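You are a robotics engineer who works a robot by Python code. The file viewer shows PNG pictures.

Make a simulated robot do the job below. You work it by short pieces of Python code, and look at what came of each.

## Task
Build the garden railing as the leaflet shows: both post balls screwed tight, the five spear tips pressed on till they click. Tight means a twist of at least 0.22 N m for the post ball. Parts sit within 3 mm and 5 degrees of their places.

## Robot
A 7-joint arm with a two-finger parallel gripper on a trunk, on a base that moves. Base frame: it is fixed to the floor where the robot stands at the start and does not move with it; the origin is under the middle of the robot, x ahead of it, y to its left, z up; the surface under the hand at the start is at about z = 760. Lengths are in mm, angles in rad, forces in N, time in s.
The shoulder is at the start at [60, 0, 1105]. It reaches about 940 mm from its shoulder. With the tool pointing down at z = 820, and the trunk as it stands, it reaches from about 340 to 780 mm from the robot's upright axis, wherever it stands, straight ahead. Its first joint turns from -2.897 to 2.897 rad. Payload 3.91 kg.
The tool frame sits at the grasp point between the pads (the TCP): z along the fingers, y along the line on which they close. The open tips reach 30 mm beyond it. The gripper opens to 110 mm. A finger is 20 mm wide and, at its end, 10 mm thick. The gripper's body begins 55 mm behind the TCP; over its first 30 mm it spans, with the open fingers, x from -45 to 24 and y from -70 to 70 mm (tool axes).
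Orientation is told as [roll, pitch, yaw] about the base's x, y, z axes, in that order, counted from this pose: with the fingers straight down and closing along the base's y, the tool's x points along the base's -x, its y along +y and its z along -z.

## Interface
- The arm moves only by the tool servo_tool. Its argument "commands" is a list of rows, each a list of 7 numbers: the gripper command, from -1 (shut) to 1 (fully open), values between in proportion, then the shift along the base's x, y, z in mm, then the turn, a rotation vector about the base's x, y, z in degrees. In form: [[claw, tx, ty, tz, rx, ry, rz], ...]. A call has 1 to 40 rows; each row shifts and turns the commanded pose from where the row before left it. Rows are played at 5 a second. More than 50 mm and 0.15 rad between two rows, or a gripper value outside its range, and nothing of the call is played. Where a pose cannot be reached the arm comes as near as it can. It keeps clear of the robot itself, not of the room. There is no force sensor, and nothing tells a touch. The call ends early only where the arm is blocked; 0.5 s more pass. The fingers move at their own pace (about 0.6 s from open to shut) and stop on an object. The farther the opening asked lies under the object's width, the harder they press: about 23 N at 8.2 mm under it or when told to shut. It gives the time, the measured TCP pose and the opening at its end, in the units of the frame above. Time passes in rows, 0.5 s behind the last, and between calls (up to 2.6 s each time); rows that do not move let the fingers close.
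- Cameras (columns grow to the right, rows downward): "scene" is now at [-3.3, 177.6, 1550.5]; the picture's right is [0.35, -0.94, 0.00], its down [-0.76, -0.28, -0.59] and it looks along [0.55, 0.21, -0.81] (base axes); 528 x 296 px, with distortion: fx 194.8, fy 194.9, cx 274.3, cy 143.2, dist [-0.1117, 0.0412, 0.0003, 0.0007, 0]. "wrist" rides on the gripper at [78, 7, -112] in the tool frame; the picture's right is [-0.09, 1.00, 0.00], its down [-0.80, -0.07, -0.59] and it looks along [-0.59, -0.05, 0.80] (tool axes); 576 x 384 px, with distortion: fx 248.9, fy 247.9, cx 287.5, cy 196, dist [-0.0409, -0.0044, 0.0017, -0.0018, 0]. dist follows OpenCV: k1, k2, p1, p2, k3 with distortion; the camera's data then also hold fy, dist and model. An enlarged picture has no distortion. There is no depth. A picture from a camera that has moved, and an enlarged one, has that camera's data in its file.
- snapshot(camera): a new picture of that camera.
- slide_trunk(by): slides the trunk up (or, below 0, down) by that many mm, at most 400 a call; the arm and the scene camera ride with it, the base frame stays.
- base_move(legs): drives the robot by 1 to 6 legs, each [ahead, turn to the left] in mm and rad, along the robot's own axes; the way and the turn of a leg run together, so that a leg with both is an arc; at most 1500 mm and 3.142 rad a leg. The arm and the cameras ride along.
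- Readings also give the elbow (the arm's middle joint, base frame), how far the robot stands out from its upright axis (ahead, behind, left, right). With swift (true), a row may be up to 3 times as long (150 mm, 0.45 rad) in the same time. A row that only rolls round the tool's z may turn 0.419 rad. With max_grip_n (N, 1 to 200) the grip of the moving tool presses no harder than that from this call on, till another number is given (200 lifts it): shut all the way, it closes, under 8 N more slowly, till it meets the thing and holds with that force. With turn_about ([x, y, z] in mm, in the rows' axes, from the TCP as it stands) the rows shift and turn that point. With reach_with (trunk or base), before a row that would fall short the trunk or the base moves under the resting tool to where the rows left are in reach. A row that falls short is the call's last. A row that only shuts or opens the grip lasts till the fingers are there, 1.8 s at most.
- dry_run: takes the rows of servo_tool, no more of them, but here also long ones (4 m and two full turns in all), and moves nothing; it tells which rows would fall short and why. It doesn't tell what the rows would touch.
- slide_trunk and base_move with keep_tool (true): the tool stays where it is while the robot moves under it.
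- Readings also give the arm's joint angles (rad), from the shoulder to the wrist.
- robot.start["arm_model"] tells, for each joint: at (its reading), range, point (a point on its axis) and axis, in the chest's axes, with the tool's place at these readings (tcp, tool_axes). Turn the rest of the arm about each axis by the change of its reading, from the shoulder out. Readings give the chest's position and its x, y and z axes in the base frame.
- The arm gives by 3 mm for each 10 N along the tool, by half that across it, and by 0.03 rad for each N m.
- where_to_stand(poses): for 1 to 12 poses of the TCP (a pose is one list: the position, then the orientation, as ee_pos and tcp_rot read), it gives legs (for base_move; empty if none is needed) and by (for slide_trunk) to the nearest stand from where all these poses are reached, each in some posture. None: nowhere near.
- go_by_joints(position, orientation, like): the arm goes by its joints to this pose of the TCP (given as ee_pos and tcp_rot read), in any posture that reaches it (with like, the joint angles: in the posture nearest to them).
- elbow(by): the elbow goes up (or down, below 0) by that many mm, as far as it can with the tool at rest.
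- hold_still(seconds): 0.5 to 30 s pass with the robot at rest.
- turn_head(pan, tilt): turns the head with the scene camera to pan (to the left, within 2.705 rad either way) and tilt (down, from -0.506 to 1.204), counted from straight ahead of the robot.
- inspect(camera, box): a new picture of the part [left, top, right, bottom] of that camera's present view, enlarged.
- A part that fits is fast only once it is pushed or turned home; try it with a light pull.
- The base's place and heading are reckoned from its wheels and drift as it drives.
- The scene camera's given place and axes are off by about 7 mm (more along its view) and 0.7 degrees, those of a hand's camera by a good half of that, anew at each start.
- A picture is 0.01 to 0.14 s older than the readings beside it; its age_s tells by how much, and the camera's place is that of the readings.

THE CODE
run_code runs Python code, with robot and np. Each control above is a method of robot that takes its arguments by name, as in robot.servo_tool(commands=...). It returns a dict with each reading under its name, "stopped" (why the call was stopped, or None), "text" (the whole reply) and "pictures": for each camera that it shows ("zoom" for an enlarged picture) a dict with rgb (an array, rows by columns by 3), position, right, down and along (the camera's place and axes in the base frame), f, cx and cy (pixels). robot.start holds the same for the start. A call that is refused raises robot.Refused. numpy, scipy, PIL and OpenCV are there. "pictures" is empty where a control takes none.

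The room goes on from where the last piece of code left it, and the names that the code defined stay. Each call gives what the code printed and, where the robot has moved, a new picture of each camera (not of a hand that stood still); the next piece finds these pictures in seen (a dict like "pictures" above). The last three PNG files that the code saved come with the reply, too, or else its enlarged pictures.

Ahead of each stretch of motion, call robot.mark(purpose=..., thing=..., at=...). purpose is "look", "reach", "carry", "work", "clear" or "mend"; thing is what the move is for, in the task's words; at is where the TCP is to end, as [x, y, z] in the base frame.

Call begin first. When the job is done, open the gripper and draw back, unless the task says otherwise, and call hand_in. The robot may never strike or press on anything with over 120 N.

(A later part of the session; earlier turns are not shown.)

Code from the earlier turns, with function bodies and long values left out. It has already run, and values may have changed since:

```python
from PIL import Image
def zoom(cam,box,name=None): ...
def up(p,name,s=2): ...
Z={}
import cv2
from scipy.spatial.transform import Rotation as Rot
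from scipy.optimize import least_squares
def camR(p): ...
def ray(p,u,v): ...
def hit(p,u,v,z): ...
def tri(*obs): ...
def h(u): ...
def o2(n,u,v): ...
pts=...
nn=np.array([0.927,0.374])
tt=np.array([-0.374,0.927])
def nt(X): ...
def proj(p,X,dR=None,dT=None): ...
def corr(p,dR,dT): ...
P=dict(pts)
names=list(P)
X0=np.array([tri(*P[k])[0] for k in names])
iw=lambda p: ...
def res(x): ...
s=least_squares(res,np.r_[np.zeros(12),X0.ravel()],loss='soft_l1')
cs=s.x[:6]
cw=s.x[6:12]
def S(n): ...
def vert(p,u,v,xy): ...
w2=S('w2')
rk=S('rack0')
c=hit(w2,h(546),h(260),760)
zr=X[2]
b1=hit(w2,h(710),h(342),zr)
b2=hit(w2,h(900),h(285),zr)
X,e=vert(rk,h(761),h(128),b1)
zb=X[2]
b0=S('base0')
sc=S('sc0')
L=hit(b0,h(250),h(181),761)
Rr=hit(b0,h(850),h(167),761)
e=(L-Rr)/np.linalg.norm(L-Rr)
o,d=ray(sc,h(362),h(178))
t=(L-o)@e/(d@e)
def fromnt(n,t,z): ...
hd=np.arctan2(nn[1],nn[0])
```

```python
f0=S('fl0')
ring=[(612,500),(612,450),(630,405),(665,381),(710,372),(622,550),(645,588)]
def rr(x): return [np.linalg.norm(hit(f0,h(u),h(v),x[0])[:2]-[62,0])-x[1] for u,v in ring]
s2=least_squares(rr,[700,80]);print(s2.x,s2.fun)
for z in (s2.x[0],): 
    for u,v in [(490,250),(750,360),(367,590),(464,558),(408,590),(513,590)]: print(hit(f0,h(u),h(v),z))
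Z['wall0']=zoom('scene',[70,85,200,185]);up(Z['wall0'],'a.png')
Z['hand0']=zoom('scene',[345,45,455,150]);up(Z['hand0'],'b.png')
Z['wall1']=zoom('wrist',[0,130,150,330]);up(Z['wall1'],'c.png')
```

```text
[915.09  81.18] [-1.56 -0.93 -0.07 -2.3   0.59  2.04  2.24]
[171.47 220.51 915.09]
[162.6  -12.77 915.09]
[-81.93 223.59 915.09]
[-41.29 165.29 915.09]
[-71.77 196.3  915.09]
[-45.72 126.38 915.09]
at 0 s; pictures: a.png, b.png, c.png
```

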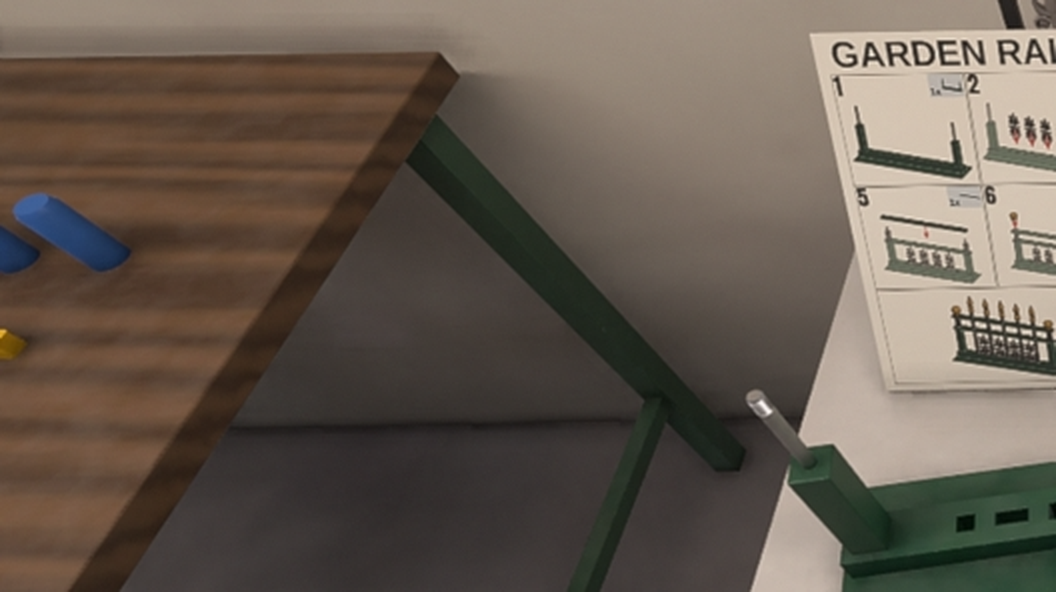

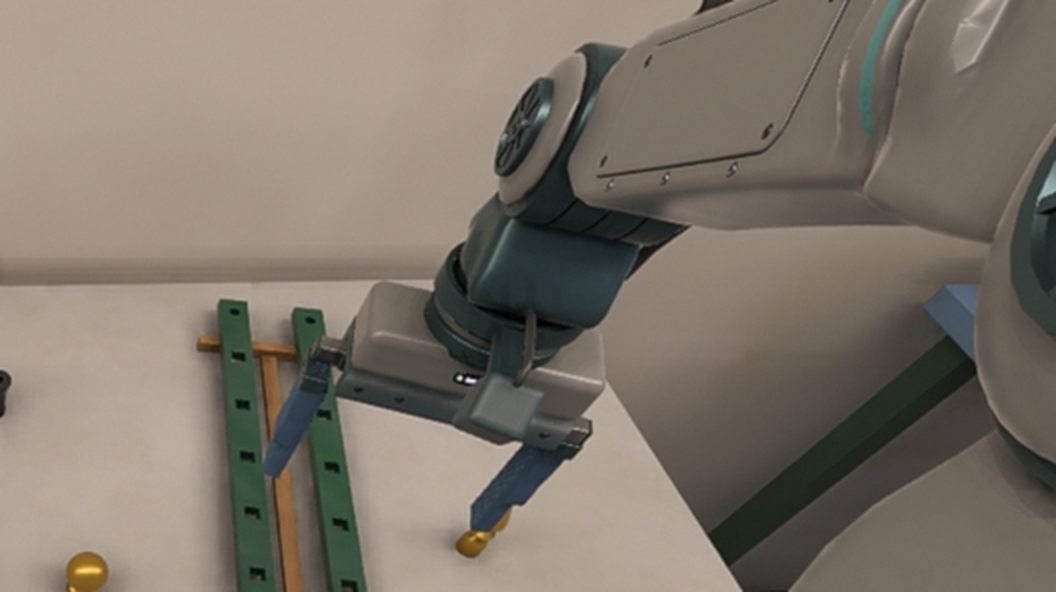

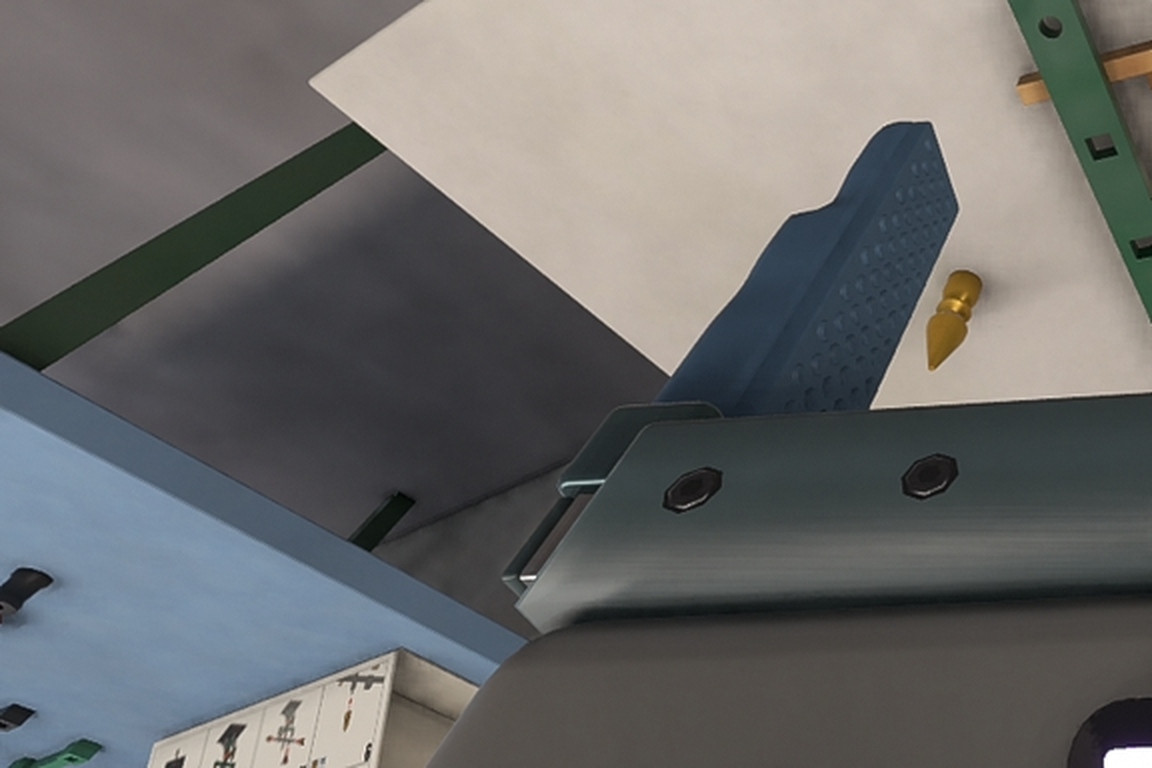

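```python
for u,v in [(235,428),(480,426),(640,421),(795,416)]: print('wall',nt(hit(S('wall0'),h(u),h(v),0)))
for u,v in [(390,540),(560,462)]: print('wall w',nt(hit(S('wall1'),h(u),h(v),0)))
print('tbl corner',nt(hit(S('wall1'),h(311),h(80),760)),nt(hit(S('wall1'),h(668),h(375),760)))
for u,v in [(400,548),(530,514)]: print('tblback w',nt(hit(S('w2'),h(u),h(v),760)))
for u,v in [(10,286),(370,280)]: print('tblback s',nt(hit(S('hand0'),h(u),h(v),760)))
am=robot.start['arm_model']
AT=np.array(am['at']);RG=np.array(am['range']);PT=np.array(am['point']);AX=np.array(am['axis']);AX/=np.linalg.norm(AX,axis=1)[:,None]
def fk(q,full=False):
    R=np.eye(3);t=np.zeros(3);js=[]
    for i in range(7):
        js.append(R@PT[i]+t)
        Ri=Rot.from_rotvec(AX[i]*(q[i]-AT[i])).as_matrix()
        t=R@(PT[i]-Ri@PT[i])+t;R=R@Ri
    p=R@np.array(am['tcp'])+t;Rt=R@np.array(am['tool_axes']).T
    return (p,Rt,js) if full else (p,Rt)
for q4 in (0.035,0.2,0.4,0.6,0.8,1.0):
    q=np.array([0,0,0,q4,0,0,0.]);p,Rt,js=fk(q,True);print(q4,np.linalg.norm(js[5]-js[1]),js[3],js[5])
# hand outline from the scene camera
hp=S('hand0');R0=np.diag([-1.,1,-1]);tcp=np.array([485.6,-0.6,1086.7])
def plane(p,u,v,P0,N):
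    o,d=ray(p,u,v);return o+d*((P0-o)@N)/(d@N)
for k,(u,v,x) in {'tipL':(268,476,10),'tipR':(474,530,10),'bodyL':(336,392,24),'bodyR':(565,455,24),'housL':(356,368,28),'housR':(600,390,28),'housLtop':(368,325,28),'housRtop':(603,372,28),'camL':(470,410,90),'camR':(528,428,90),'camL2':(486,376,90),'camR2':(543,392,90)}.items():
    X=plane(hp,h(u),h(v),tcp+R0@[x,0,0],np.array([1.,0,0]));print(k,R0.T@(X-tcp))
```

```text
wall [1029.98 1995.36    0.  ]
wall [1023.17 1585.91    0.  ]
wall [1026.02 1320.36    0.  ]
wall [1029.12 1061.51    0.  ]
wall w [ 1026.8  -2613.56     0.  ]
wall w [ 1018.59 -2040.34     0.  ]
tbl corner [ 334.69 -689.17  760.  ] [ 583.89 -693.73  760.  ]
tblback w [994.02  99.   760.  ]
tblback w [997.06 155.78 760.  ]
tblback s [993.57 -68.93 760.  ]
tblback s [ 993.31 -490.38  760.  ]
0.035 731.1786023941222 [ 97.77  -0.16 380.11] [ 72.31  -0.13 731.18]
0.2 733.8655141155089 [ 97.77  -0.16 380.11] [130.32  -0.14 730.59]
0.4 730.4416223755105 [ 97.77  -0.16 380.11] [199.3   -0.14 717.14]
0.6 719.7317637375634 [ 97.77  -0.16 380.11] [264.23  -0.14 690.25]
0.8 701.8435117090985 [ 97.77  -0.16 380.11] [322.53  -0.14 650.99]
1.0 676.9566212652604 [ 97.77  -0.16 380.11] [371.87  -0.14 600.94]
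tipL [10.   62.77 31.29]
tipR [ 10.   -58.16  30.81]
bodyL [ 24.    56.12 -59.12]
bodyR [ 24.   -61.5  -54.73]
housL [ 28.    54.45 -81.4 ]
housR [  28.    -50.73 -102.92]
housLtop [  28.     59.99 -109.29]
housRtop [  28.    -46.07 -113.42]
camL [  90.     18.67 -124.9 ]
camR [  90.     -6.68 -122.77]
camL2 [  90.     21.9  -145.02]
camR2 [  90.     -1.73 -143.72]
at 0 s; pictures: none, as the robot has not moved
```

```python
import time
Z['leg0']=zoom('scene',[180,190,260,240]);up(Z['leg0'],'a.png')
for x in (45,55,65,75):
    print(x,[R0.T@(plane(hp,h(u),h(v),tcp+R0@[x,0,0],np.array([1.,0,0]))-tcp) for u,v in [(470,302),(595,328),(500,228),(635,252)]])
def Rtool(yaw,pitch=0,roll=0): return Rot.from_euler('xyz',[roll,pitch,yaw]).as_matrix()@R0
def ik(p,R,q0=None):
    q0=np.array([0,.6,0,1.2,0,1.2,0.]) if q0 is None else np.clip(q0,RG[:,0]+1e-3,RG[:,1]-1e-3)
    def f(q):
        a,b=fk(q);return np.r_[(a-p),200*Rot.from_matrix(b@R.T).as_rotvec(),0.3*q[2]]
    s=least_squares(f,q0,bounds=(RG[:,0],RG[:,1]));return s.x,np.linalg.norm(s.fun[:6])
def test(stand,zc,n,t,z,yaw,pitch=0):
    q,e=ik(np.array([n-stand[0],t-stand[1],z-zc]),Rtool(yaw,pitch));print(stand,(n,t,z),q,round(e,1))
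for st in [(160,265),(190,265),(210,265)]:
    for a in [(949,200,890),(951,423,890),(949,250,1150)]: test(st,1165,*a,np.pi/2)
for st in [(60,265),(90,265),(110,265)]:
    for a in [(461,269,880),(461,269,1100)]: test(st,1165,*a,np.pi/2)
```

```text
45 [array([  45.  ,   29.93, -147.15]), array([  45.  ,  -22.08, -148.08]), array([  45.  ,   36.58, -185.77]), array([  45.  ,  -15.02, -187.56])]
55 [array([  55.  ,   33.28, -154.27]), array([  55.  ,  -17.55, -155.19]), array([  55.  ,   39.77, -192.02]), array([  55.  ,  -10.66, -193.77])]
65 [array([  65.  ,   36.62, -161.4 ]), array([  65.  ,  -13.03, -162.29]), array([  65.  ,   42.97, -198.26]), array([  65.  ,   -6.29, -199.98])]
75 [array([  75.  ,   39.97, -168.52]), array([  75. ,   -8.5, -169.4]), array([  75.  ,   46.16, -204.51]), array([  75.  ,   -1.93, -206.18])]
(160, 265) (949, 200, 890) [ 0.09  1.57  0.03  0.21 -0.04  1.36 -1.66] 0.9
(160, 265) (951, 423, 890) [-0.19  1.57  0.23  0.21 -0.24  1.33 -1.33] 12.1
(160, 265) (949, 250, 1150) [ 0.09  1.24  0.71  0.21 -0.68  1.7  -1.52] 13.9
(190, 265) (949, 200, 890) [ 0.09  1.3   0.    0.76 -0.    1.07 -1.66] 0.0
(190, 265) (951, 423, 890) [-0.22  1.4   0.    0.57 -0.    1.18 -1.35] 0.0
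(190, 265) (949, 250, 1150) [ 0.02  1.05  0.    0.53 -0.    1.56 -1.59] 0.0
(210, 265) (949, 200, 890) [ 0.1   1.22  0.    0.94 -0.    0.98 -1.67] 0.0
(210, 265) (951, 423, 890) [-0.23  1.29  0.    0.79 -0.    1.06 -1.34] 0.0
(210, 265) (949, 250, 1150) [ 0.02  0.93  0.    0.77 -0.    1.44 -1.59] 0.0
(60, 265) (461, 269, 880) [-0.01  0.7   0.    2.36 -0.    0.08 -1.56] 0.0
(60, 265) (461, 269, 1100) [-0.01  0.11  0.    2.3  -0.    0.74 -1.56] 0.0
(90, 265) (461, 269, 880) [-0.01  0.69  0.    2.45 -0.02  0.01 -1.54] 0.0
(90, 265) (461, 269, 1100) [-0.01  0.04  0.    2.38 -0.    0.72 -1.56] 0.0
(110, 265) (461, 269, 880) [-0.01  0.68 -0.    2.5   0.   -0.04 -1.56] 0.0
(110, 265) (461, 269, 1100) [-0.01 -0.01  0.    2.44 -0.    0.71 -1.56] 0.0
at 0 s; pictures: a.png
```

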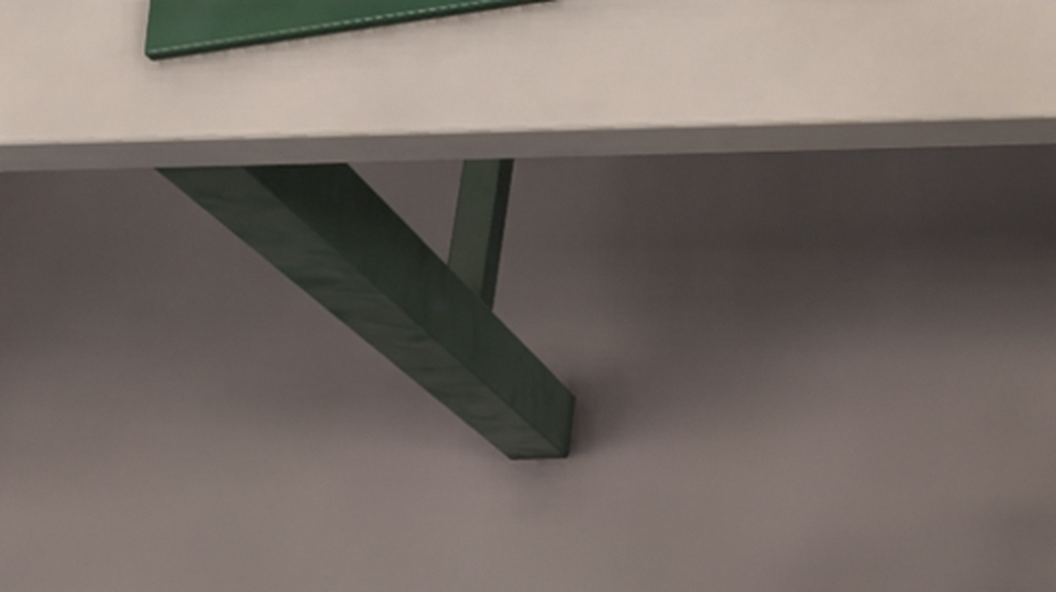

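```python
for u,v in [(512,459),(568,457),(575,397)]: print(nt(hit(S('leg0'),h(u),h(v),0)))
for u,v in [(0,146),(1055,118)]: print(nt(hit(S('leg0'),h(u),h(v),760)))
# table direction from long edges
A=hit(S('fl0'),h(80),h(218),760);B=hit(S('fl0'),h(970),h(198),760);print(nt(A),nt(B))
# railing base: holes
b0=S('base0')
for z in (790,):
  for u,v in [(347,344),(404,336),(461,328),(517,320),(573,312),(629,304),(684,296),(738,288),(793,280)]: print(nt(hit(b0,h(u),h(v),z)))
print(vert(b0,h(197),h(395),hit(b0,h(206),h(412),765)))
```

```text
[361.77 582.12   0.  ]
[362.01 544.51   0.  ]
[400.07 544.65   0.  ]
[329.89 583.   760.  ]
[330.05 190.01 760.  ]
[333.43 609.51 760.  ] [ 329.57 -436.5   760.  ]
[436.16 444.44 790.  ]
[440.76 409.51 790.  ]
[445.39 374.3  790.  ]
[450.08 339.44 790.  ]
[454.8  304.32 790.  ]
[459.56 268.92 790.  ]
[464.38 233.88 790.  ]
[469.25 199.21 790.  ]
[474.14 163.62 790.  ]
(array([177.35, 645.56, 786.35]), np.float64(2.8583172653664586))
at 0 s; pictures: none, as the robot has not moved
```

```python
LOG=[]
class St: pass
st=St();st.r=robot.start;st.g=1.0
def Rm(r): return Rot.from_euler('xyz',r['tcp_rot']).as_matrix()@R0
def sync(r=None):
    r=r or st.r; st.P=np.array(r['ee_pos'],float);st.R=Rm(r)
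def note(r,show=True):
    st.r=r;LOG.append({k:v for k,v in r.items() if k not in('pictures','text')})
    if show: print('t',r['time_s'],'stop',r['stopped'],'ee',r['ee_pos'],'rot',r['tcp_rot'],'open',r['opening'],'\n  q',r['joint angles'],'base',r['robot x, y, heading'],'chest',r['chest position'])
    return r
sync()
def gcmd(w): return float(np.clip(w/55-1,-1,1))
def plan(wps,v=40,w=0.13,rad=30,acc=12,P=None,R=None,g=None):
    # wps: list of (pos,R or None,opening or None); rounded corners, eased ends
    P=st.P if P is None else P;R=st.R if R is None else R;g=st.g if g is None else g
    Ps=[np.array(P,float)];Rs=[R];Gs=[g]
    for a in wps:
        Ps.append(np.array(a[0],float));Rs.append(a[1] if len(a)>1 and a[1] is not None else Rs[-1]);Gs.append(gcmd(a[2]) if len(a)>2 and a[2] is not None else Gs[-1])
    Ps=np.array(Ps);from scipy.spatial.transform import Slerp
    L=[max(np.linalg.norm(Ps[i+1]-Ps[i]),np.linalg.norm(Rot.from_matrix(Rs[i+1]@Rs[i].T).as_rotvec())*v/w,1e-3) for i in range(len(Ps)-1)]
    s=np.r_[0,np.cumsum(L)];tot=s[-1]
    sl=Slerp(s,Rot.from_matrix(np.array(Rs)))
    n=1
    while True:
        k=np.arange(n);vel=np.minimum(np.minimum((k+1)*acc,(n-k)*acc),v).astype(float)
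        if vel.sum()>=tot: break
        n+=1
    ss=np.minimum(np.cumsum(vel)*tot/vel.sum(),tot);out=[]
    for x in ss:
        rr_=min(rad,x,tot-x);xs=np.clip(x+np.linspace(-rr_,rr_,9),0,tot)
        p=np.array([np.interp(xs,s,Ps[:,j]).mean() for j in range(3)])
        out.append((p,sl(xs).mean().as_matrix(),float(np.interp(x,s,Gs))))
    return out
def rows_of(tr):
    P,R=st.P,st.R;rows=[]
    for p,Rr,g in tr:
        rows.append([float(g)]+[float(x) for x in p-P]+[float(x) for x in np.degrees(Rot.from_matrix(Rr@R.T).as_rotvec())]);P,R=p,Rr
    return rows
def play(tr,show=True,**kw):
    while tr:
        part,tr=tr[:40],tr[40:]
        r=robot.servo_tool(commands=rows_of(part),**kw);st.P,st.R,st.g=part[-1]
        note(r,show and not tr or bool(r['stopped']))
        if r['stopped']: print(r['text']);sync();return r
    if show: print('  meas-cmd',np.array(r['ee_pos'])-st.P,np.degrees(Rot.from_matrix(Rm(r)@st.R.T).as_rotvec()))
    return r
def go(wps,show=True,kw={},**k): return play(plan(wps,**k),show,**kw)
def dry(wps,**k):
    tr=plan(wps,**k);r=robot.dry_run(commands=rows_of(tr[:40]));print(len(tr),r['text'])
def drive(legs,**kw):
    r=note(robot.base_move(legs=legs,**kw));sync();return r
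tg=fromnt(40,250,0);a=np.arctan2(tg[1]-0.2,tg[0]-2);d=np.hypot(tg[1]-0.2,tg[0]-2)
robot.mark(purpose='reach',thing='first ornament (stand in front of the railing base)',at=[float(x) for x in fromnt(524,250,1147)])
r=note(robot.slide_trunk(by=58));sync()
r=drive([[0,float(a-0.003)],[float(d),0],[0,float(hd-a)]]);print(r['text'])
```

```text
t 1.3 stop None ee [485.5, 0.2, 1143.7] rot [0.0, 0.0, 0.001] open 110.0 
  q [0.012, 0.223, 0.012, 1.981, -0.003, 0.939, 0.002] base [2.0, 0.2, 0.003] chest [0.6, 0.4, 1162.4]
t 11.1 stop None ee [410.2, 397.6, 1144.4] rot [0.0, 0.0, 0.304] open 110.0 
  q [0.012, 0.222, 0.012, 1.981, -0.003, 0.939, 0.002] base [-51.9, 249.9, 0.306] chest [-54.1, 252.6, 1163.3]
time_s: 11.1
ee_pos: [410.2, 397.6, 1144.4]
tcp_rot: [0.0, 0.0, 0.304]
opening: 110.0
joint angles: [0.012, 0.222, 0.012, 1.981, -0.003, 0.939, 0.002]
elbow: [119.2, 306.5, 1524.0]
trunk travel left (down, up): [-608.0, 2.0]
robot x, y, heading: [-51.9, 249.9, 0.306]
stands out: [530.0, 257.0, 268.0, 258.0]
chest position: [-54.1, 252.6, 1163.3]
chest axes: [[0.9535, 0.3015, 0.0001], [-0.3015, 0.9535, -0.0002], [-0.0001, 0.0001, 1.0]]
head pan, tilt: [0.36, 0.939]
at 11 s; pictures: scene, wrist
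```

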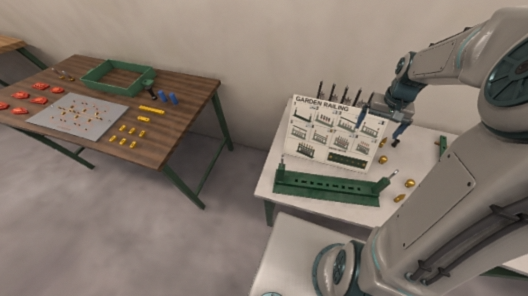

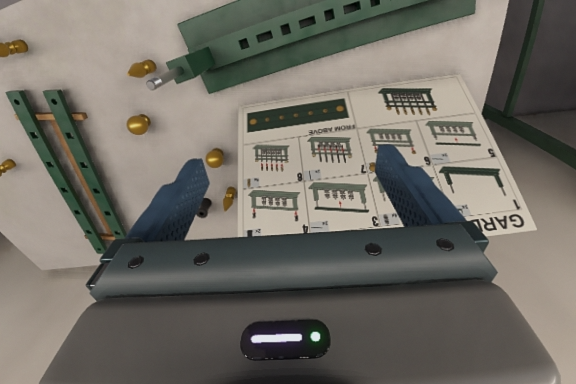

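```python
STAND=[1]
V={}
CAMK={'scene':robot.start['pictures']['scene'],'wrist':robot.start['pictures']['wrist']}
def distpix(cam,x,y):
    k=CAMK[cam];K=np.array([[k['f'],0,k['cx']],[0,k['fy'],k['cy']],[0,0,1.]])
    return cv2.projectPoints(np.array([[x,y,1.]]),np.zeros(3),np.zeros(3),K,np.array(k['dist']))[0][0,0]
def normpix(cam,u,v):
    k=CAMK[cam];K=np.array([[k['f'],0,k['cx']],[0,k['fy'],k['cy']],[0,0,1.]])
    return cv2.undistortPointsIter(np.array([[[u,v]]],float),K,np.array(k['dist']),None,None,(3,50,1e-9))[0,0]
def shot(name,cam,box,sc=6):
    k=CAMK[cam];H,W=k['rgb'].shape[:2];F=k['f']*sc
    box=[max(box[0],0),max(box[1],0),min(box[2],W),min(box[3],H)]
    cs_=np.array([normpix(cam,u,v) for u in (box[0],box[2]) for v in (box[1],box[3])])
    x0,y0=cs_.min(0);x1,y1=cs_.max(0);w_,h_=int((x1-x0)*F),int((y1-y0)*F);cx,cy=-x0*F,-y0*F
    acc=np.zeros((h_,w_,3));wt=np.zeros((h_,w_));tw,th=W/sc,H/sc
    nx=max(1,int(np.ceil((box[2]-box[0]-tw)/(tw*.8)-1e-6))+1);ny=max(1,int(np.ceil((box[3]-box[1]-th)/(th*.8)-1e-6))+1)
    us=np.linspace(box[0]+tw/2,box[2]-tw/2,nx) if nx>1 else [(box[0]+box[2])/2]
    vs=np.linspace(box[1]+th/2,box[3]-th/2,ny) if ny>1 else [(box[1]+box[3])/2]
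    for u in us:
        for v in vs:
            u=np.clip(u,tw/2,W-tw/2);v=np.clip(v,th/2,H-th/2)
            p=robot.inspect(camera=cam,box=[float(u-tw/2),float(v-th/2),float(u+tw/2),float(v+th/2)])['pictures']['zoom']
            s_=F/p['f'];M=np.array([[s_,0,cx-s_*p['cx']],[0,s_,cy-s_*p['cy']]])
            ww=np.outer(np.minimum(np.arange(H),np.arange(H)[::-1]),np.minimum(np.arange(W),np.arange(W)[::-1])).astype(np.float32)**2
            a=cv2.warpAffine(p['rgb'].astype(np.float32),M,(w_,h_),flags=cv2.INTER_CUBIC,borderMode=cv2.BORDER_REPLICATE);b=cv2.warpAffine(ww,M,(w_,h_))
            acc+=a*b[...,None];wt+=b
    q={a:np.array(p[a],float) for a in('position','right','down','along')}
    q.update(rgb=np.clip(acc/np.maximum(wt,1e-6)[...,None],0,255).astype(np.uint8),f=F,cx=cx,cy=cy,cam=cam,stand=STAND[0],ee=np.array(st.r['ee_pos'],float),R=Rm(st.r),open=st.r['opening'],name=name,base=st.r['robot x, y, heading'])
    V[name]=q;return q
def show(name,fn='a.png',crop=None,s=1,gam=1.0,marks=None,grid=0):
    p=V[name] if isinstance(name,str) else name;im=p['rgb'];x0=y0=0
    if crop is not None: x0,y0=max(int(crop[0]),0),max(int(crop[1]),0);im=im[y0:int(crop[3]),x0:int(crop[2])]
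    if gam!=1: im=(255*(im/255.)**gam).astype(np.uint8)
    im=np.ascontiguousarray(cv2.resize(im,None,fx=s,fy=s,interpolation=cv2.INTER_CUBIC if s>=1 else cv2.INTER_AREA))
    T_=lambda m:(int(round(((m[0]-x0+.5)*s-.5)*16)),int(round(((m[1]-y0+.5)*s-.5)*16)))
    for m in marks or []:
        m=np.array(m,float)
        if m.ndim==1: cv2.circle(im,T_(m),32,(255,0,0),-1,cv2.LINE_AA,4)
        else: cv2.polylines(im,[np.array([T_(a) for a in m],np.int32)],False,(255,0,0),1,cv2.LINE_AA,4)
    if fn: Image.fromarray(im).save(fn)
    return im
t0=time.time()
shot('s1','scene',[265,70,425,215]);shot('w1','wrist',[110,0,490,215],sc=4)
print(time.time()-t0,V['s1']['rgb'].shape,V['w1']['rgb'].shape)
show('s1','a.png');show('w1','b.png')
```

```text
31.767306566238403 (928, 1022, 3) (935, 1635, 3)
at 11 s; pictures: a.png, b.png
```

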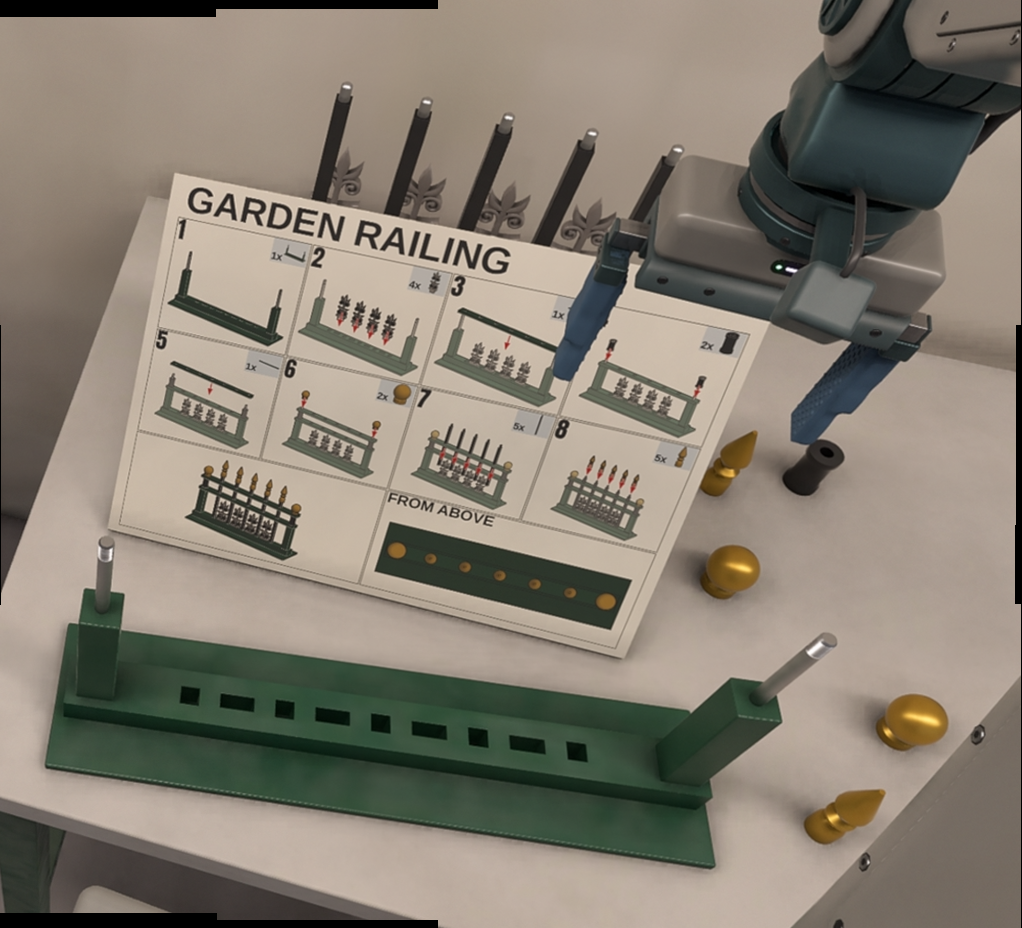

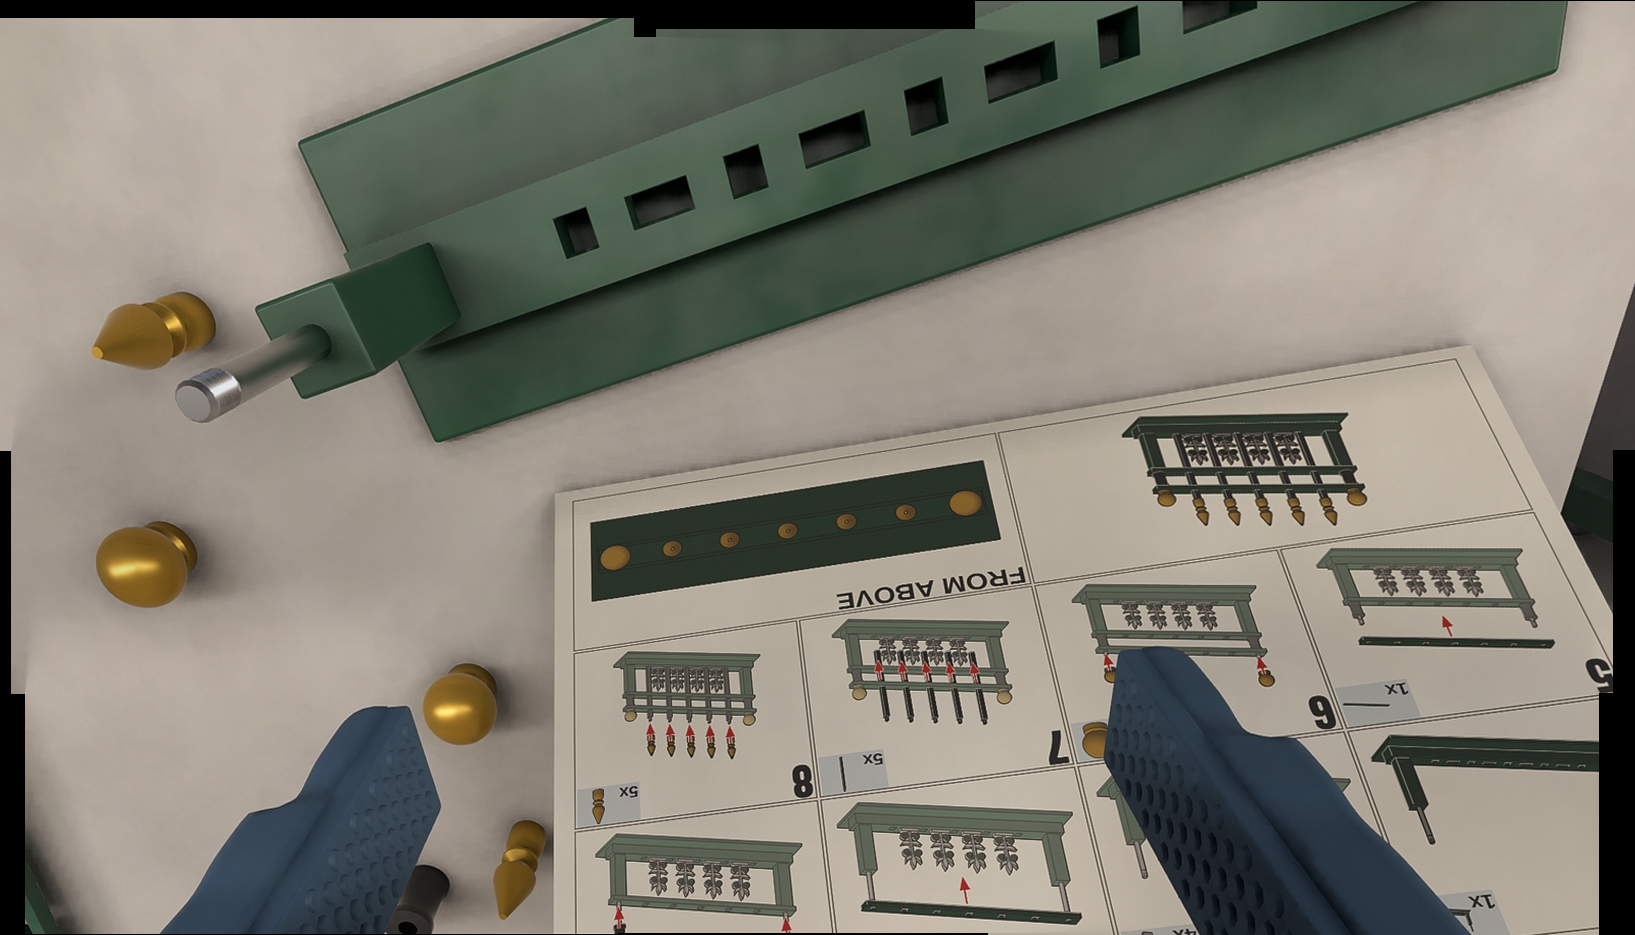

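```python
for n_,p in Z.items():
    q=dict(p);q.update(cam='wrist' if iw(p) else 'scene',stand=0,ee=np.array(robot.start['ee_pos']),R=Rm(robot.start),name=n_,base=[2,0.2,0.003],open=110.);V['z_'+n_]=q
OBS={}
def ob(view,d,sig=1.0,half=False):
    for k,(u,v) in d.items():
        if half:u,v=h(u),h(v)
        OBS.setdefault(k,{})[view]=(float(u),float(v),sig)
def Rz(a): return Rot.from_rotvec([0,0,a]).as_matrix()
CAL={'scene':cs.copy(),'wrist':cw.copy()}
SD={0:np.zeros(3),1:np.zeros(3)}   # drift per stand: dn,dt,dtheta about robot
SB={0:np.array([2,0.2,0]),1:np.array([-51.9,249.9,0])}
PE={}  # per-pose errors
LM={}
def standT(s,sd=None):
    d=SD[s] if sd is None else sd;Rw=Rz(-hd+d[2]);return Rw,Rz(-hd)@SB[s]+[d[0],d[1],0]-Rw@SB[s]
def toW(X,s=None): Rw,tw=standT(STAND[0] if s is None else s);return Rw@np.array(X,float)+tw
def toO(X,s=None): Rw,tw=standT(STAND[0] if s is None else s);return Rw.T@(np.array(X,float)-tw)
def RtoO(R): return standT(STAND[0])[0].T@R
def RtoW(R,s=None): return standT(STAND[0] if s is None else s)[0]@R
def pkey(p): return (p['cam'],p['stand'])+tuple(np.round(p['position'],1))
def camW(p,cal=None,sd=None,pe=None):
    c=CAL[p['cam']] if cal is None else cal;R=camR(p);U,_,Vt=np.linalg.svd(R);R=U@Vt;o=p['position']+R@c[3:6];R=R@Rot.from_rotvec(c[:3]).as_matrix()
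    e=PE.get(pkey(p),np.zeros(6)) if pe is None else pe
    o=o+e[3:];R=Rot.from_rotvec(e[:3]).as_matrix()@R
    Rw,tw=standT(p['stand'],sd);return Rw@R,Rw@o+tw
def Wv(name):
    p=V[name];R,o=camW(p);return dict(position=o,right=R[:,0],down=R[:,1],along=R[:,2],f=p['f'],cx=p['cx'],cy=p['cy'])
def pw(name,X):
    p=V[name];R,o=camW(p);c=(np.array(X,float)-o)@R;return c[...,:2]/c[...,2:]*p['f']+[p['cx'],p['cy']]
def hw(name,u,v,z): return hit(Wv(name),u,v,z)
def tw_(*o): return tri(*[(Wv(a),u,v) for a,u,v in o])
from scipy.sparse import lil_matrix
TOOLPTS={}  # view-> list of (tool xyz,u,v,sig)
ZPRI={};EXTRA=[]
def BA(verbose=True,fixcal=False,only=None):
    ks=[k for k in OBS if len(OBS[k])>1 or k in LM or k in ZPRI]
    for k in ks:
        if k not in LM:
            LM[k]=tw_(*[(a,o[0],o[1]) for a,o in OBS[k].items()])[0] if len(OBS[k])>1 else hw(*[(a,o[0],o[1]) for a,o in OBS[k].items()][0],ZPRI[k][0])
    views=sorted({a for k in ks for a in OBS[k]}|set(TOOLPTS));sts=sorted({V[a]['stand'] for a in views}-{0});pks=sorted({pkey(V[a]) for a in views})
    iS={s:12+3*i for i,s in enumerate(sts)};b=12+3*len(sts);iP={k:b+6*i for i,k in enumerate(pks)};b+=6*len(pks);iL={k:b+3*i for i,k in enumerate(ks)}
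    x=np.r_[CAL['scene'],CAL['wrist'],np.ravel([SD[s] for s in sts]),np.ravel([PE.get(k,np.zeros(6)) for k in pks]),np.ravel([LM[k] for k in ks])]
    N=len(x);per={a:[(k,)+OBS[k][a] for k in ks if a in OBS[k]] for a in views}
    pri=np.zeros(N);pri[:12]=1/np.array([.008]*3+[4,4,6]+[.005]*3+[2.5,2.5,4])
    for s,i in iS.items(): pri[i:i+3]=1/np.array([30,30,.05])
    for k,i in iP.items(): pri[i:i+6]=1/np.array([.0008]*3+[.3]*3)
    for it in range(8):
        H=np.diag(pri**2+1e-9);g=pri**2*x;rs={}
        for a in views:
            p=V[a];ic=0 if p['cam']=='scene' else 6;idx=list(range(ic,ic+6))+list(range(iP[pkey(p)],iP[pkey(p)]+6))+(list(range(iS[p['stand']],iS[p['stand']]+3)) if p['stand'] else [])
            y=x[idx];cf=lambda y:camW(p,y[:6],y[12:15] if len(y)>12 else np.zeros(3),y[6:12])
            def pr(R,o,X): c=(X-o)@R;return c[:,:2]/c[:,2:]*p['f']+[p['cx'],p['cy']]
            if per[a]:
                X=np.array([x[iL[o[0]]:iL[o[0]]+3] for o in per[a]]);uv=np.array([o[1:3] for o in per[a]]);sg=np.array([o[3] for o in per[a]])
                R,o=cf(y);r0=pr(R,o,X);Jc=np.stack([(pr(*cf(y+np.eye(len(y))[j]*1e-5),X)-r0)/1e-5 for j in range(len(y))],-1);Jx=np.stack([(pr(R,o,X+np.eye(3)[j]*1e-3)-r0)/1e-3 for j in range(3)],-1)
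                r=r0-uv
                for m,ob_ in enumerate(per[a]):
                    e=np.linalg.norm(r[m])/sg[m];w=1/sg[m]**2/(1+(e/2.5)**2 if it>1 else 1);J=np.c_[Jc[m],Jx[m]];ii=idx+list(range(iL[ob_[0]],iL[ob_[0]]+3))
                    H[np.ix_(ii,ii)]+=w*J.T@J;g[ii]+=w*J.T@r[m];rs[(a,ob_[0])]=r[m]
            for m,(Xt,u,v,sg) in enumerate(TOOLPTS.get(a,[])):
                X=(p['ee']+p['R']@np.array(Xt,float))[None]
                def ft(c):
                    R=camR(p);return pr(R@Rot.from_rotvec(c[:3]).as_matrix(),p['position']+R@c[3:6],X)[0]
                r=ft(y[:6])-[u,v];J=np.stack([(ft(y[:6]+np.eye(6)[j]*1e-5)-ft(y[:6]))/1e-5 for j in range(6)],-1);ii=idx[:6];H[np.ix_(ii,ii)]+=J.T@J/sg**2;g[ii]+=J.T@r/sg**2;rs[(a,'tool%d'%m)]=r
        for k,(z,sg) in ZPRI.items():
            if k in iL: i=iL[k]+2;H[i,i]+=1/sg**2;g[i]+=(x[i]-z)/sg**2
        for grp,sg in EXTRA:   # equal heights
            ii=[iL[k]+2 for k in grp if k in iL];m=len(ii)
            if m>1: A=(np.eye(m)-1/m)/sg**2;H[np.ix_(ii,ii)]+=A;g[ii]+=A@x[ii]
        x=x-np.linalg.solve(H,g)
    CAL['scene']=x[:6];CAL['wrist']=x[6:12]
    for s,i in iS.items(): SD[s]=x[i:i+3]
    for k,i in iP.items(): PE[k]=x[i:i+6]
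    for k,i in iL.items(): LM[k]=x[i:i+3]
    C=np.linalg.inv(H);sdv=np.sqrt(np.diag(C))
    if verbose:
        for nm,i in(('scene',0),('wrist',6)): print(nm,np.degrees(x[i:i+3]),x[i+3:i+6],'+-',np.degrees(sdv[i:i+3]),sdv[i+3:i+6])
        for s in sts[-2:]: print('stand',s,SD[s][:2],round(np.degrees(SD[s][2]),2))
        print('rms',{a:round(float(np.sqrt(np.mean([r@r for (b,k),r in rs.items() if b==a]))),1) for a in views[-30:]})
        print('big',[(k,np.round(r,1).tolist()) for k,r in rs.items() if np.linalg.norm(r)>3][:15])
    BA.sd={k:sdv[i:i+3] for k,i in iL.items()};BA.rs=rs
ob('z_mid0',{'tipA':(556,484),'tipB':(413,163),'tipC':(350,42),'ball1':(606,406),'ball2':(421,305),'sp2':(496,169),'r1h0':(823,490),'r1s0':(816,408),'r1s1':(809,333),'r1s2':(803,264),'r1s3':(798,200),'r1s4':(793,141),'r1h1':(788,86),'r2h0':(942,507),'r2s0':(929,424),'r2s1':(918,347),'r2s2':(907,277),'r2h1':(881,97),'rodR':(398,342)},0.8,True)
ob('z_w0',{'tipA':(579,213),'tipB':(756,590),'tipC':(819,697),'ball1':(481,401),'ball2':(699,442),'plFR':(655,18),'plBR':(709,232),'lfBR':(799,247)},1,True)
ob('z_rail0',{'tipD':(467,474),'sp1':(532,513),'r1h0':(380,392),'r2h0':(476,405),'r1s0':(374,325),'r1s1':(369,264),'r1s2':(364,208),'r2s0':(466,338),'r2s1':(457,276),'r2s2':(449,218),'r1h1':(351,65),'r2h1':(427,73)},0.8,True)
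ob('z_w1',{'tipD':(500,138),'sp1':(362,149),'r1h0':(692,315),'r2h0':(527,361),'r1s0':(733,450),'r1s1':(767,563),'r1s2':(797,659),'r2s0':(581,488),'r2s1':(626,596),'r2s2':(665,687)},0.8,True)
ob('z_base0',dict(zip(['H4','S3','H3','S2','H2','S1','H1','S0','H0'],[(347,344),(404,336),(461,328),(517,320),(573,312),(629,304),(684,296),(738,288),(793,280)]),plFR=(960,360),plFL=(190,475),lfBL=(250,181),lfBR=(850,167),rodL=(86,186),rodR=(923,79)),0.7,True)
ob('z_rack0',{'bar0':(761,130),'bar1':(605,131),'bar2':(449,132),'bar3':(291,132),'bar4':(134,133),'orn0':(745,266),'orn1':(587,268),'orn2':(427,269),'orn3':(267,270),'lfTR':(941,351)},1,True)
ob('z_w2',{'orn0':(960,657)},1.5,True)
ob('s1',dict(zip(['H4','S3','H3','S2','H2','S1','H1','S0','H0'],[(189.5,695.5),(237,702.5),(284.5,709.5),(332.5,716.5),(380.5,723),(429,730.5),(478,737.5),(527,745),(576.5,751.5)]),plFR=(714,865),plFL=(46,765),lfBL=(109,529),lfBR=(624,657),lfTL=(175,174),rodL=(106,542),rodR=(827,639),tipA=(883,792),tipB=(756,432),ball1=(917,718),ball2=(733,569),sp2=(827,452),bar4=(346,85),bar3=(427,100),bar2=(508,116),bar1=(593,131),bar0=(678,147),orn3=(349,149),orn2=(432,165),orn1=(515,182),orn0=(601,198)),1.2)
ob('w1',dict(zip(['H0','S0','H1','S1','H2','S2','H3'],[(576,233),(660,202),(746,171),(835,139),(926,106),(1021,72),(1118,37)]),plFR=(299,145),plBR=(438,440),plBL=(1557,70),lfBR=(556,494),lfBL=(1471,346),rodR=(194,403),tipA=(97,353),tipB=(503,917),ball1=(141,568),ball2=(460,710),sp2=(408,928)),1.5)
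EXTRA=[(['H%d'%i for i in range(5)]+['S%d'%i for i in range(4)],0.1),(['r%d%s'%(j,a) for j in(1,2) for a in['h0','h1','s0','s1','s2','s3','s4']],0.2),(['plFR','plFL','plBR','plBL'],0.5),(['tipA','tipB','tipC','tipD','tipE'],0.5),(['ball1','ball2'],0.3),(['sp1','sp2'],.2),(['rodL','rodR'],.2),(['bar%d'%i for i in range(5)],.3),(['orn%d'%i for i in range(4)],.3),(['lfBL','lfBR'],.5)]
BA()
for k in LM: print(k,LM[k],end='; ')
print(toW([-51.9,249.9,0]),np.degrees(0.306-hd+SD[1][2]))
```

```text
scene [-1.07  0.25 -0.05] [-1.08  0.85  2.4 ] +- [0.18 0.15 0.2 ] [3.24 2.75 4.49]
wrist [-0.2   0.05 -0.06] [-0.37  0.5  -0.77] +- [0.2  0.17 0.2 ] [2.27 2.25 3.76]
stand 1 [-0.5   8.62] 0.59
rms {'s1': 0.6, 'w1': 0.7, 'z_base0': 0.3, 'z_mid0': 5.0, 'z_rack0': 0.4, 'z_rail0': 4.8, 'z_w0': 0.7, 'z_w1': 0.1, 'z_w2': 0.3}
big [(('z_mid0', 'r1h1'), [-0.7, 20.6]), (('z_rail0', 'r1h1'), [0.0, 16.7])]
tipA [483.52 -21.95 830.02]; tipB [782.88  48.12 830.23]; tipC [929.94  91.38 830.15]; ball1 [580.29 -83.81 778.18]; ball2 [678.92  45.54 778.15]; sp2 [809.79 -27.21 795.72]; r1h0 [ 504.9  -226.    777.75]; r1s0 [ 575.19 -239.82  777.75]; r1s1 [ 645.31 -253.66  777.74]; r1s2 [ 715.51 -267.18  777.75]; r1h1 [ 924.39 -307.87  777.75]; r2h0 [ 489.16 -306.22  777.75]; r2s0 [ 559.11 -319.83  777.75]; r2s1 [ 629.66 -334.07  777.75]; r2s2 [ 699.89 -347.74  777.75]; r2h1 [ 910.13 -389.16  777.75]; rodR [485.25  93.83 988.35]; plFR [431.11  55.57 754.84]; plBR [549.71  72.8  754.88]; lfBR [582.9  121.68 755.95]; tipD [ 400.77 -247.56  830.06]; sp1 [ 381.35 -308.13  795.71]; H4 [437.43 447.13 784.71]; S3 [442.14 411.77 784.72]; H3 [447.   376.21 784.71]; S2 [451.77 341.1  784.72]; H2 [456.62 305.78 784.72]; S1 [461.39 270.52 784.72]; H1 [466.24 235.16 784.72]; S0 [471.02 199.98 784.72]; H0 [476.16 164.43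 784.72]; plFL [365.08 538.98 754.89]; lfBL [581.3  548.88 756.01]; rodL [427.71 517.97 988.34]; bar0 [ 873.82  189.39 1021.29]; bar1 [ 874.29  252.35 1021.3 ]; bar2 [ 874.41  315.83 1021.27]; bar3 [ 875.6   379.14 1021.3 ]; bar4 [ 876.12  442.69 1021.28]; orn0 [956.74 201.89 896.26]; orn1 [956.47 276.67 896.28]; orn2 [957.43 351.53 896.3 ]; orn3 [957.93 426.99 896.29]; [ 44.87 259.79   0.  ] -3.8459753724970382
at 11 s; pictures: none, as the robot has not moved
```

```python
LM['r1h1']=hw('z_mid0',*OBS['r1h1']['z_mid0'][:2],778)
def RW(yaw,pitch=0,roll=0): return Rtool(np.radians(yaw),np.radians(pitch),np.radians(roll))
def W2(P,R=None,o=None): return (toO(P),None if R is None else RtoO(R),o)
def mark(purpose,thing,P): robot.mark(purpose=purpose,thing=thing,at=[round(float(x),1) for x in toO(P)])
mark('reach','first ornament',[957,202,890])
r=go([W2([680,200,1150],RW(90),36)])
shot('w2','wrist',[0,0,576,245],sc=3);show('w2','a.png')
```

```text
t 14.9 stop None ee [562.0, 426.4, 1149.3] rot [0.003, -0.001, 1.948] open 35.8 
  q [0.225, 0.604, 0.3, 1.393, -0.182, 1.173, -1.546] base [-51.9, 249.9, 0.308] chest [-54.0, 252.4, 1163.3]
  meas-cmd [ 0.68  0.65 -0.7 ] [-0.01  0.18  0.23]
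at 15 s; pictures: scene, wrist
```

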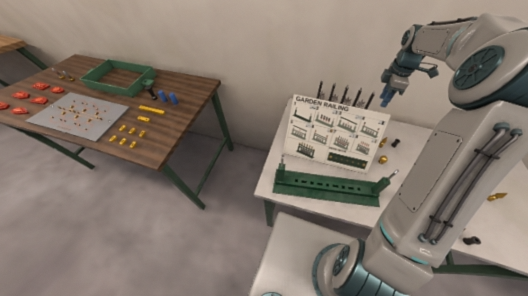

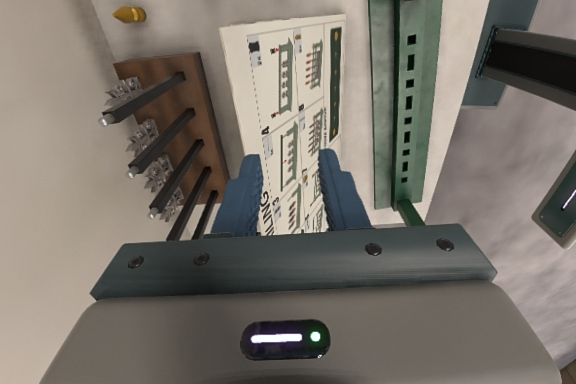

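View /workdir/runs/start0/a.png

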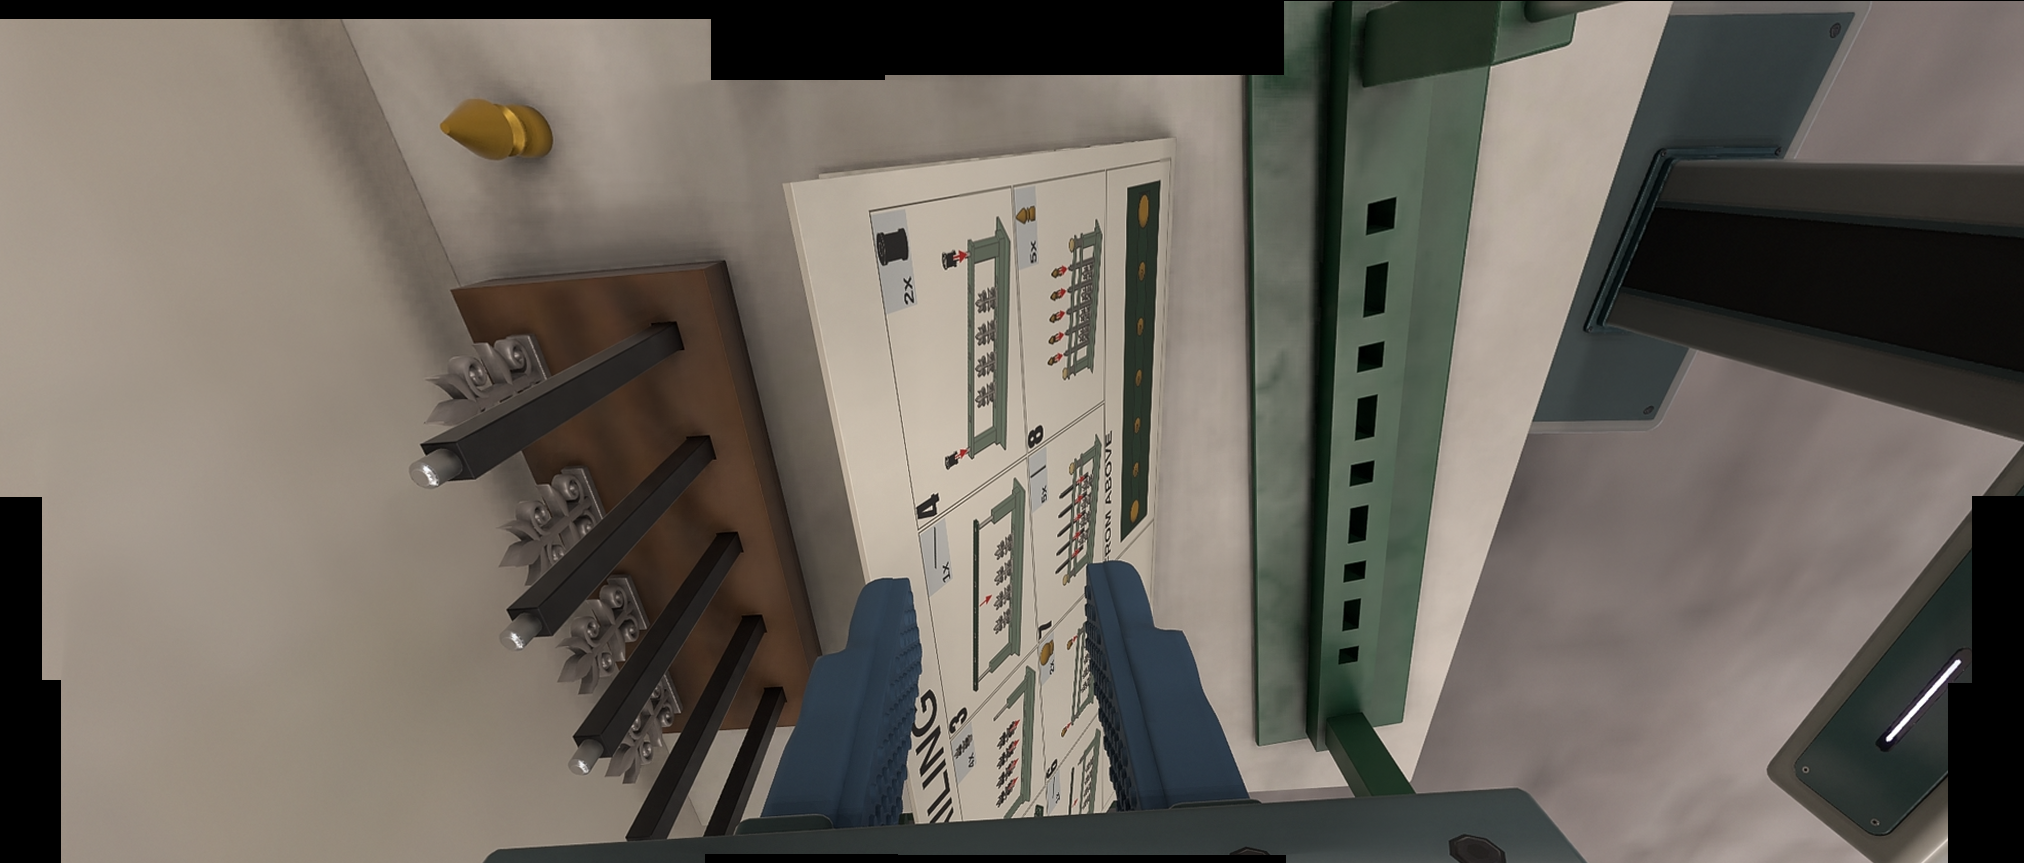

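```python
ob('w2',dict(zip(['H0','S0','H1','S1','H2','S2','H3','S3','H4'],[(1381,216),(1375.5,289.5),(1371,356),(1366,417),(1362,473),(1358,524),(1354.5,571),(1351,614),(1348,655)]),plBL=(1258,745),plFL=(1402,721),lfBR=(1175,139),lfTR=(784,184),tipC=(443,128),bar0=(424,474),bar1=(512,638),bar2=(579,764),orn0=(427,423),orn1=(499,566),orn2=(557,682),orn3=(608,780)),1.2)
BA()
for k in ['H0','H4','S0','S3','rodL','rodR','plFL','lfTR','bar0','bar4','orn0','orn3','tipC']: print(k,LM[k],BA.sd[k])
rb=toW([-51.9,249.9,0]);print('robot',rb)
for z in (200,250,300): print(z,[hw('w2',u,v,z)-rb for u,v in [(1660,152),(1590,331),(1782,152),(1870,5),(1660,430)]])
fw=RtoW(Rz(0.307))[:,0]
for u,v in [(1767,770),(2020,445),(1865,862)]: print('deck',plane(Wv('w2'),u,v,rb+fw*168,fw)-rb)
print('rack',[hw('w2',u,v,796) for u,v in [(452,290),(706,265)]])
print('table back',[hw('w2',u,v,753) for u,v in [(343,22),(455,280)]],'front',[hw('w2',u,v,753) for u,v in [(1672,3),(1412,785)]])
shot('s2','scene',[340,40,450,130]);show('s2','a.png')
```

```text
scene [-1.06  0.24  0.1 ] [1.09 2.28 2.63] +- [0.11 0.13 0.18] [2.83 2.57 4.3 ]
wrist [0.05 0.04 0.08] [-1.79 -0.18 -3.2 ] +- [0.09 0.14 0.18] [1.02 1.81 2.43]
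stand 1 [-0.3   6.32] 0.64
rms {'s1': 0.8, 'w1': 0.7, 'w2': 1.0, 'z_base0': 0.3, 'z_mid0': 0.3, 'z_rack0': 0.6, 'z_rail0': 0.4, 'z_w0': 0.9, 'z_w1': 0.2, 'z_w2': 0.9}
big [(('w2', 'orn3'), [-0.1, -3.8])]
H0 [471.91 162.8  789.76] [1.46 2.23 4.16]
H4 [434.31 443.57 789.75] [2.49 4.   4.16]
S0 [466.97 197.99 789.75] [1.58 2.44 4.16]
S3 [438.93 408.3  789.75] [2.36 3.78 4.16]
rodL [425.29 513.85 990.9 ] [2.86 4.53 3.39]
rodR [481.72  92.08 990.88] [1.29 1.86 3.38]
plFL [361.93 534.56 761.1 ] [2.99 4.6  4.39]
lfTR [ 731.27  120.55 1021.29] [1.7  2.23 3.31]
bar0 [ 866.14  186.6  1024.26] [2.47 2.84 3.27]
bar4 [ 870.18  438.08 1024.22] [3.2  4.33 3.28]
orn0 [951.12 198.9  898.94] [3.02 3.05 3.82]
orn3 [953.04 423.5  899.02] [3.43 4.36 3.83]
tipC [923.62  88.68 833.96] [2.77 2.41 4.02]
robot [ 45.07 257.49   0.  ]
200 [array([-132.5 ,  -75.63,  200.  ]), array([-125.05,  110.65,  200.  ]), array([-272.04,  -63.91,  200.  ]), array([-296.91, -186.08,  200.  ]), array([-271.28,  248.75,  200.  ])]
250 [array([-96.63, -78.6 , 250.  ]), array([-89.53,  98.92, 250.  ]), array([-229.61,  -67.43,  250.  ]), array([-253.3 , -183.86,  250.  ]), array([-228.89,  230.52,  250.  ])]
300 [array([-60.75, -81.58, 300.  ]), array([-54.01,  87.19, 300.  ]), array([-187.17,  -70.96,  300.  ]), array([-209.7 , -181.64,  300.  ]), array([-186.49,  212.3 ,  300.  ])]
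deck [181.76 204.96 919.  ]
deck [168.9    8.25 917.34]
deck [182.16 211.15 987.51]
rack [array([977.44, 154.25, 796.  ]), array([834.24, 154.32, 796.  ])]
table back [array([998.8,  37.9, 753. ]), array([1000.72,  152.62,  753.  ])] front [array([330.1 ,  86.86, 753.  ]), array([328.56, 619.47, 753.  ])]
at 15 s; pictures: a.png
```

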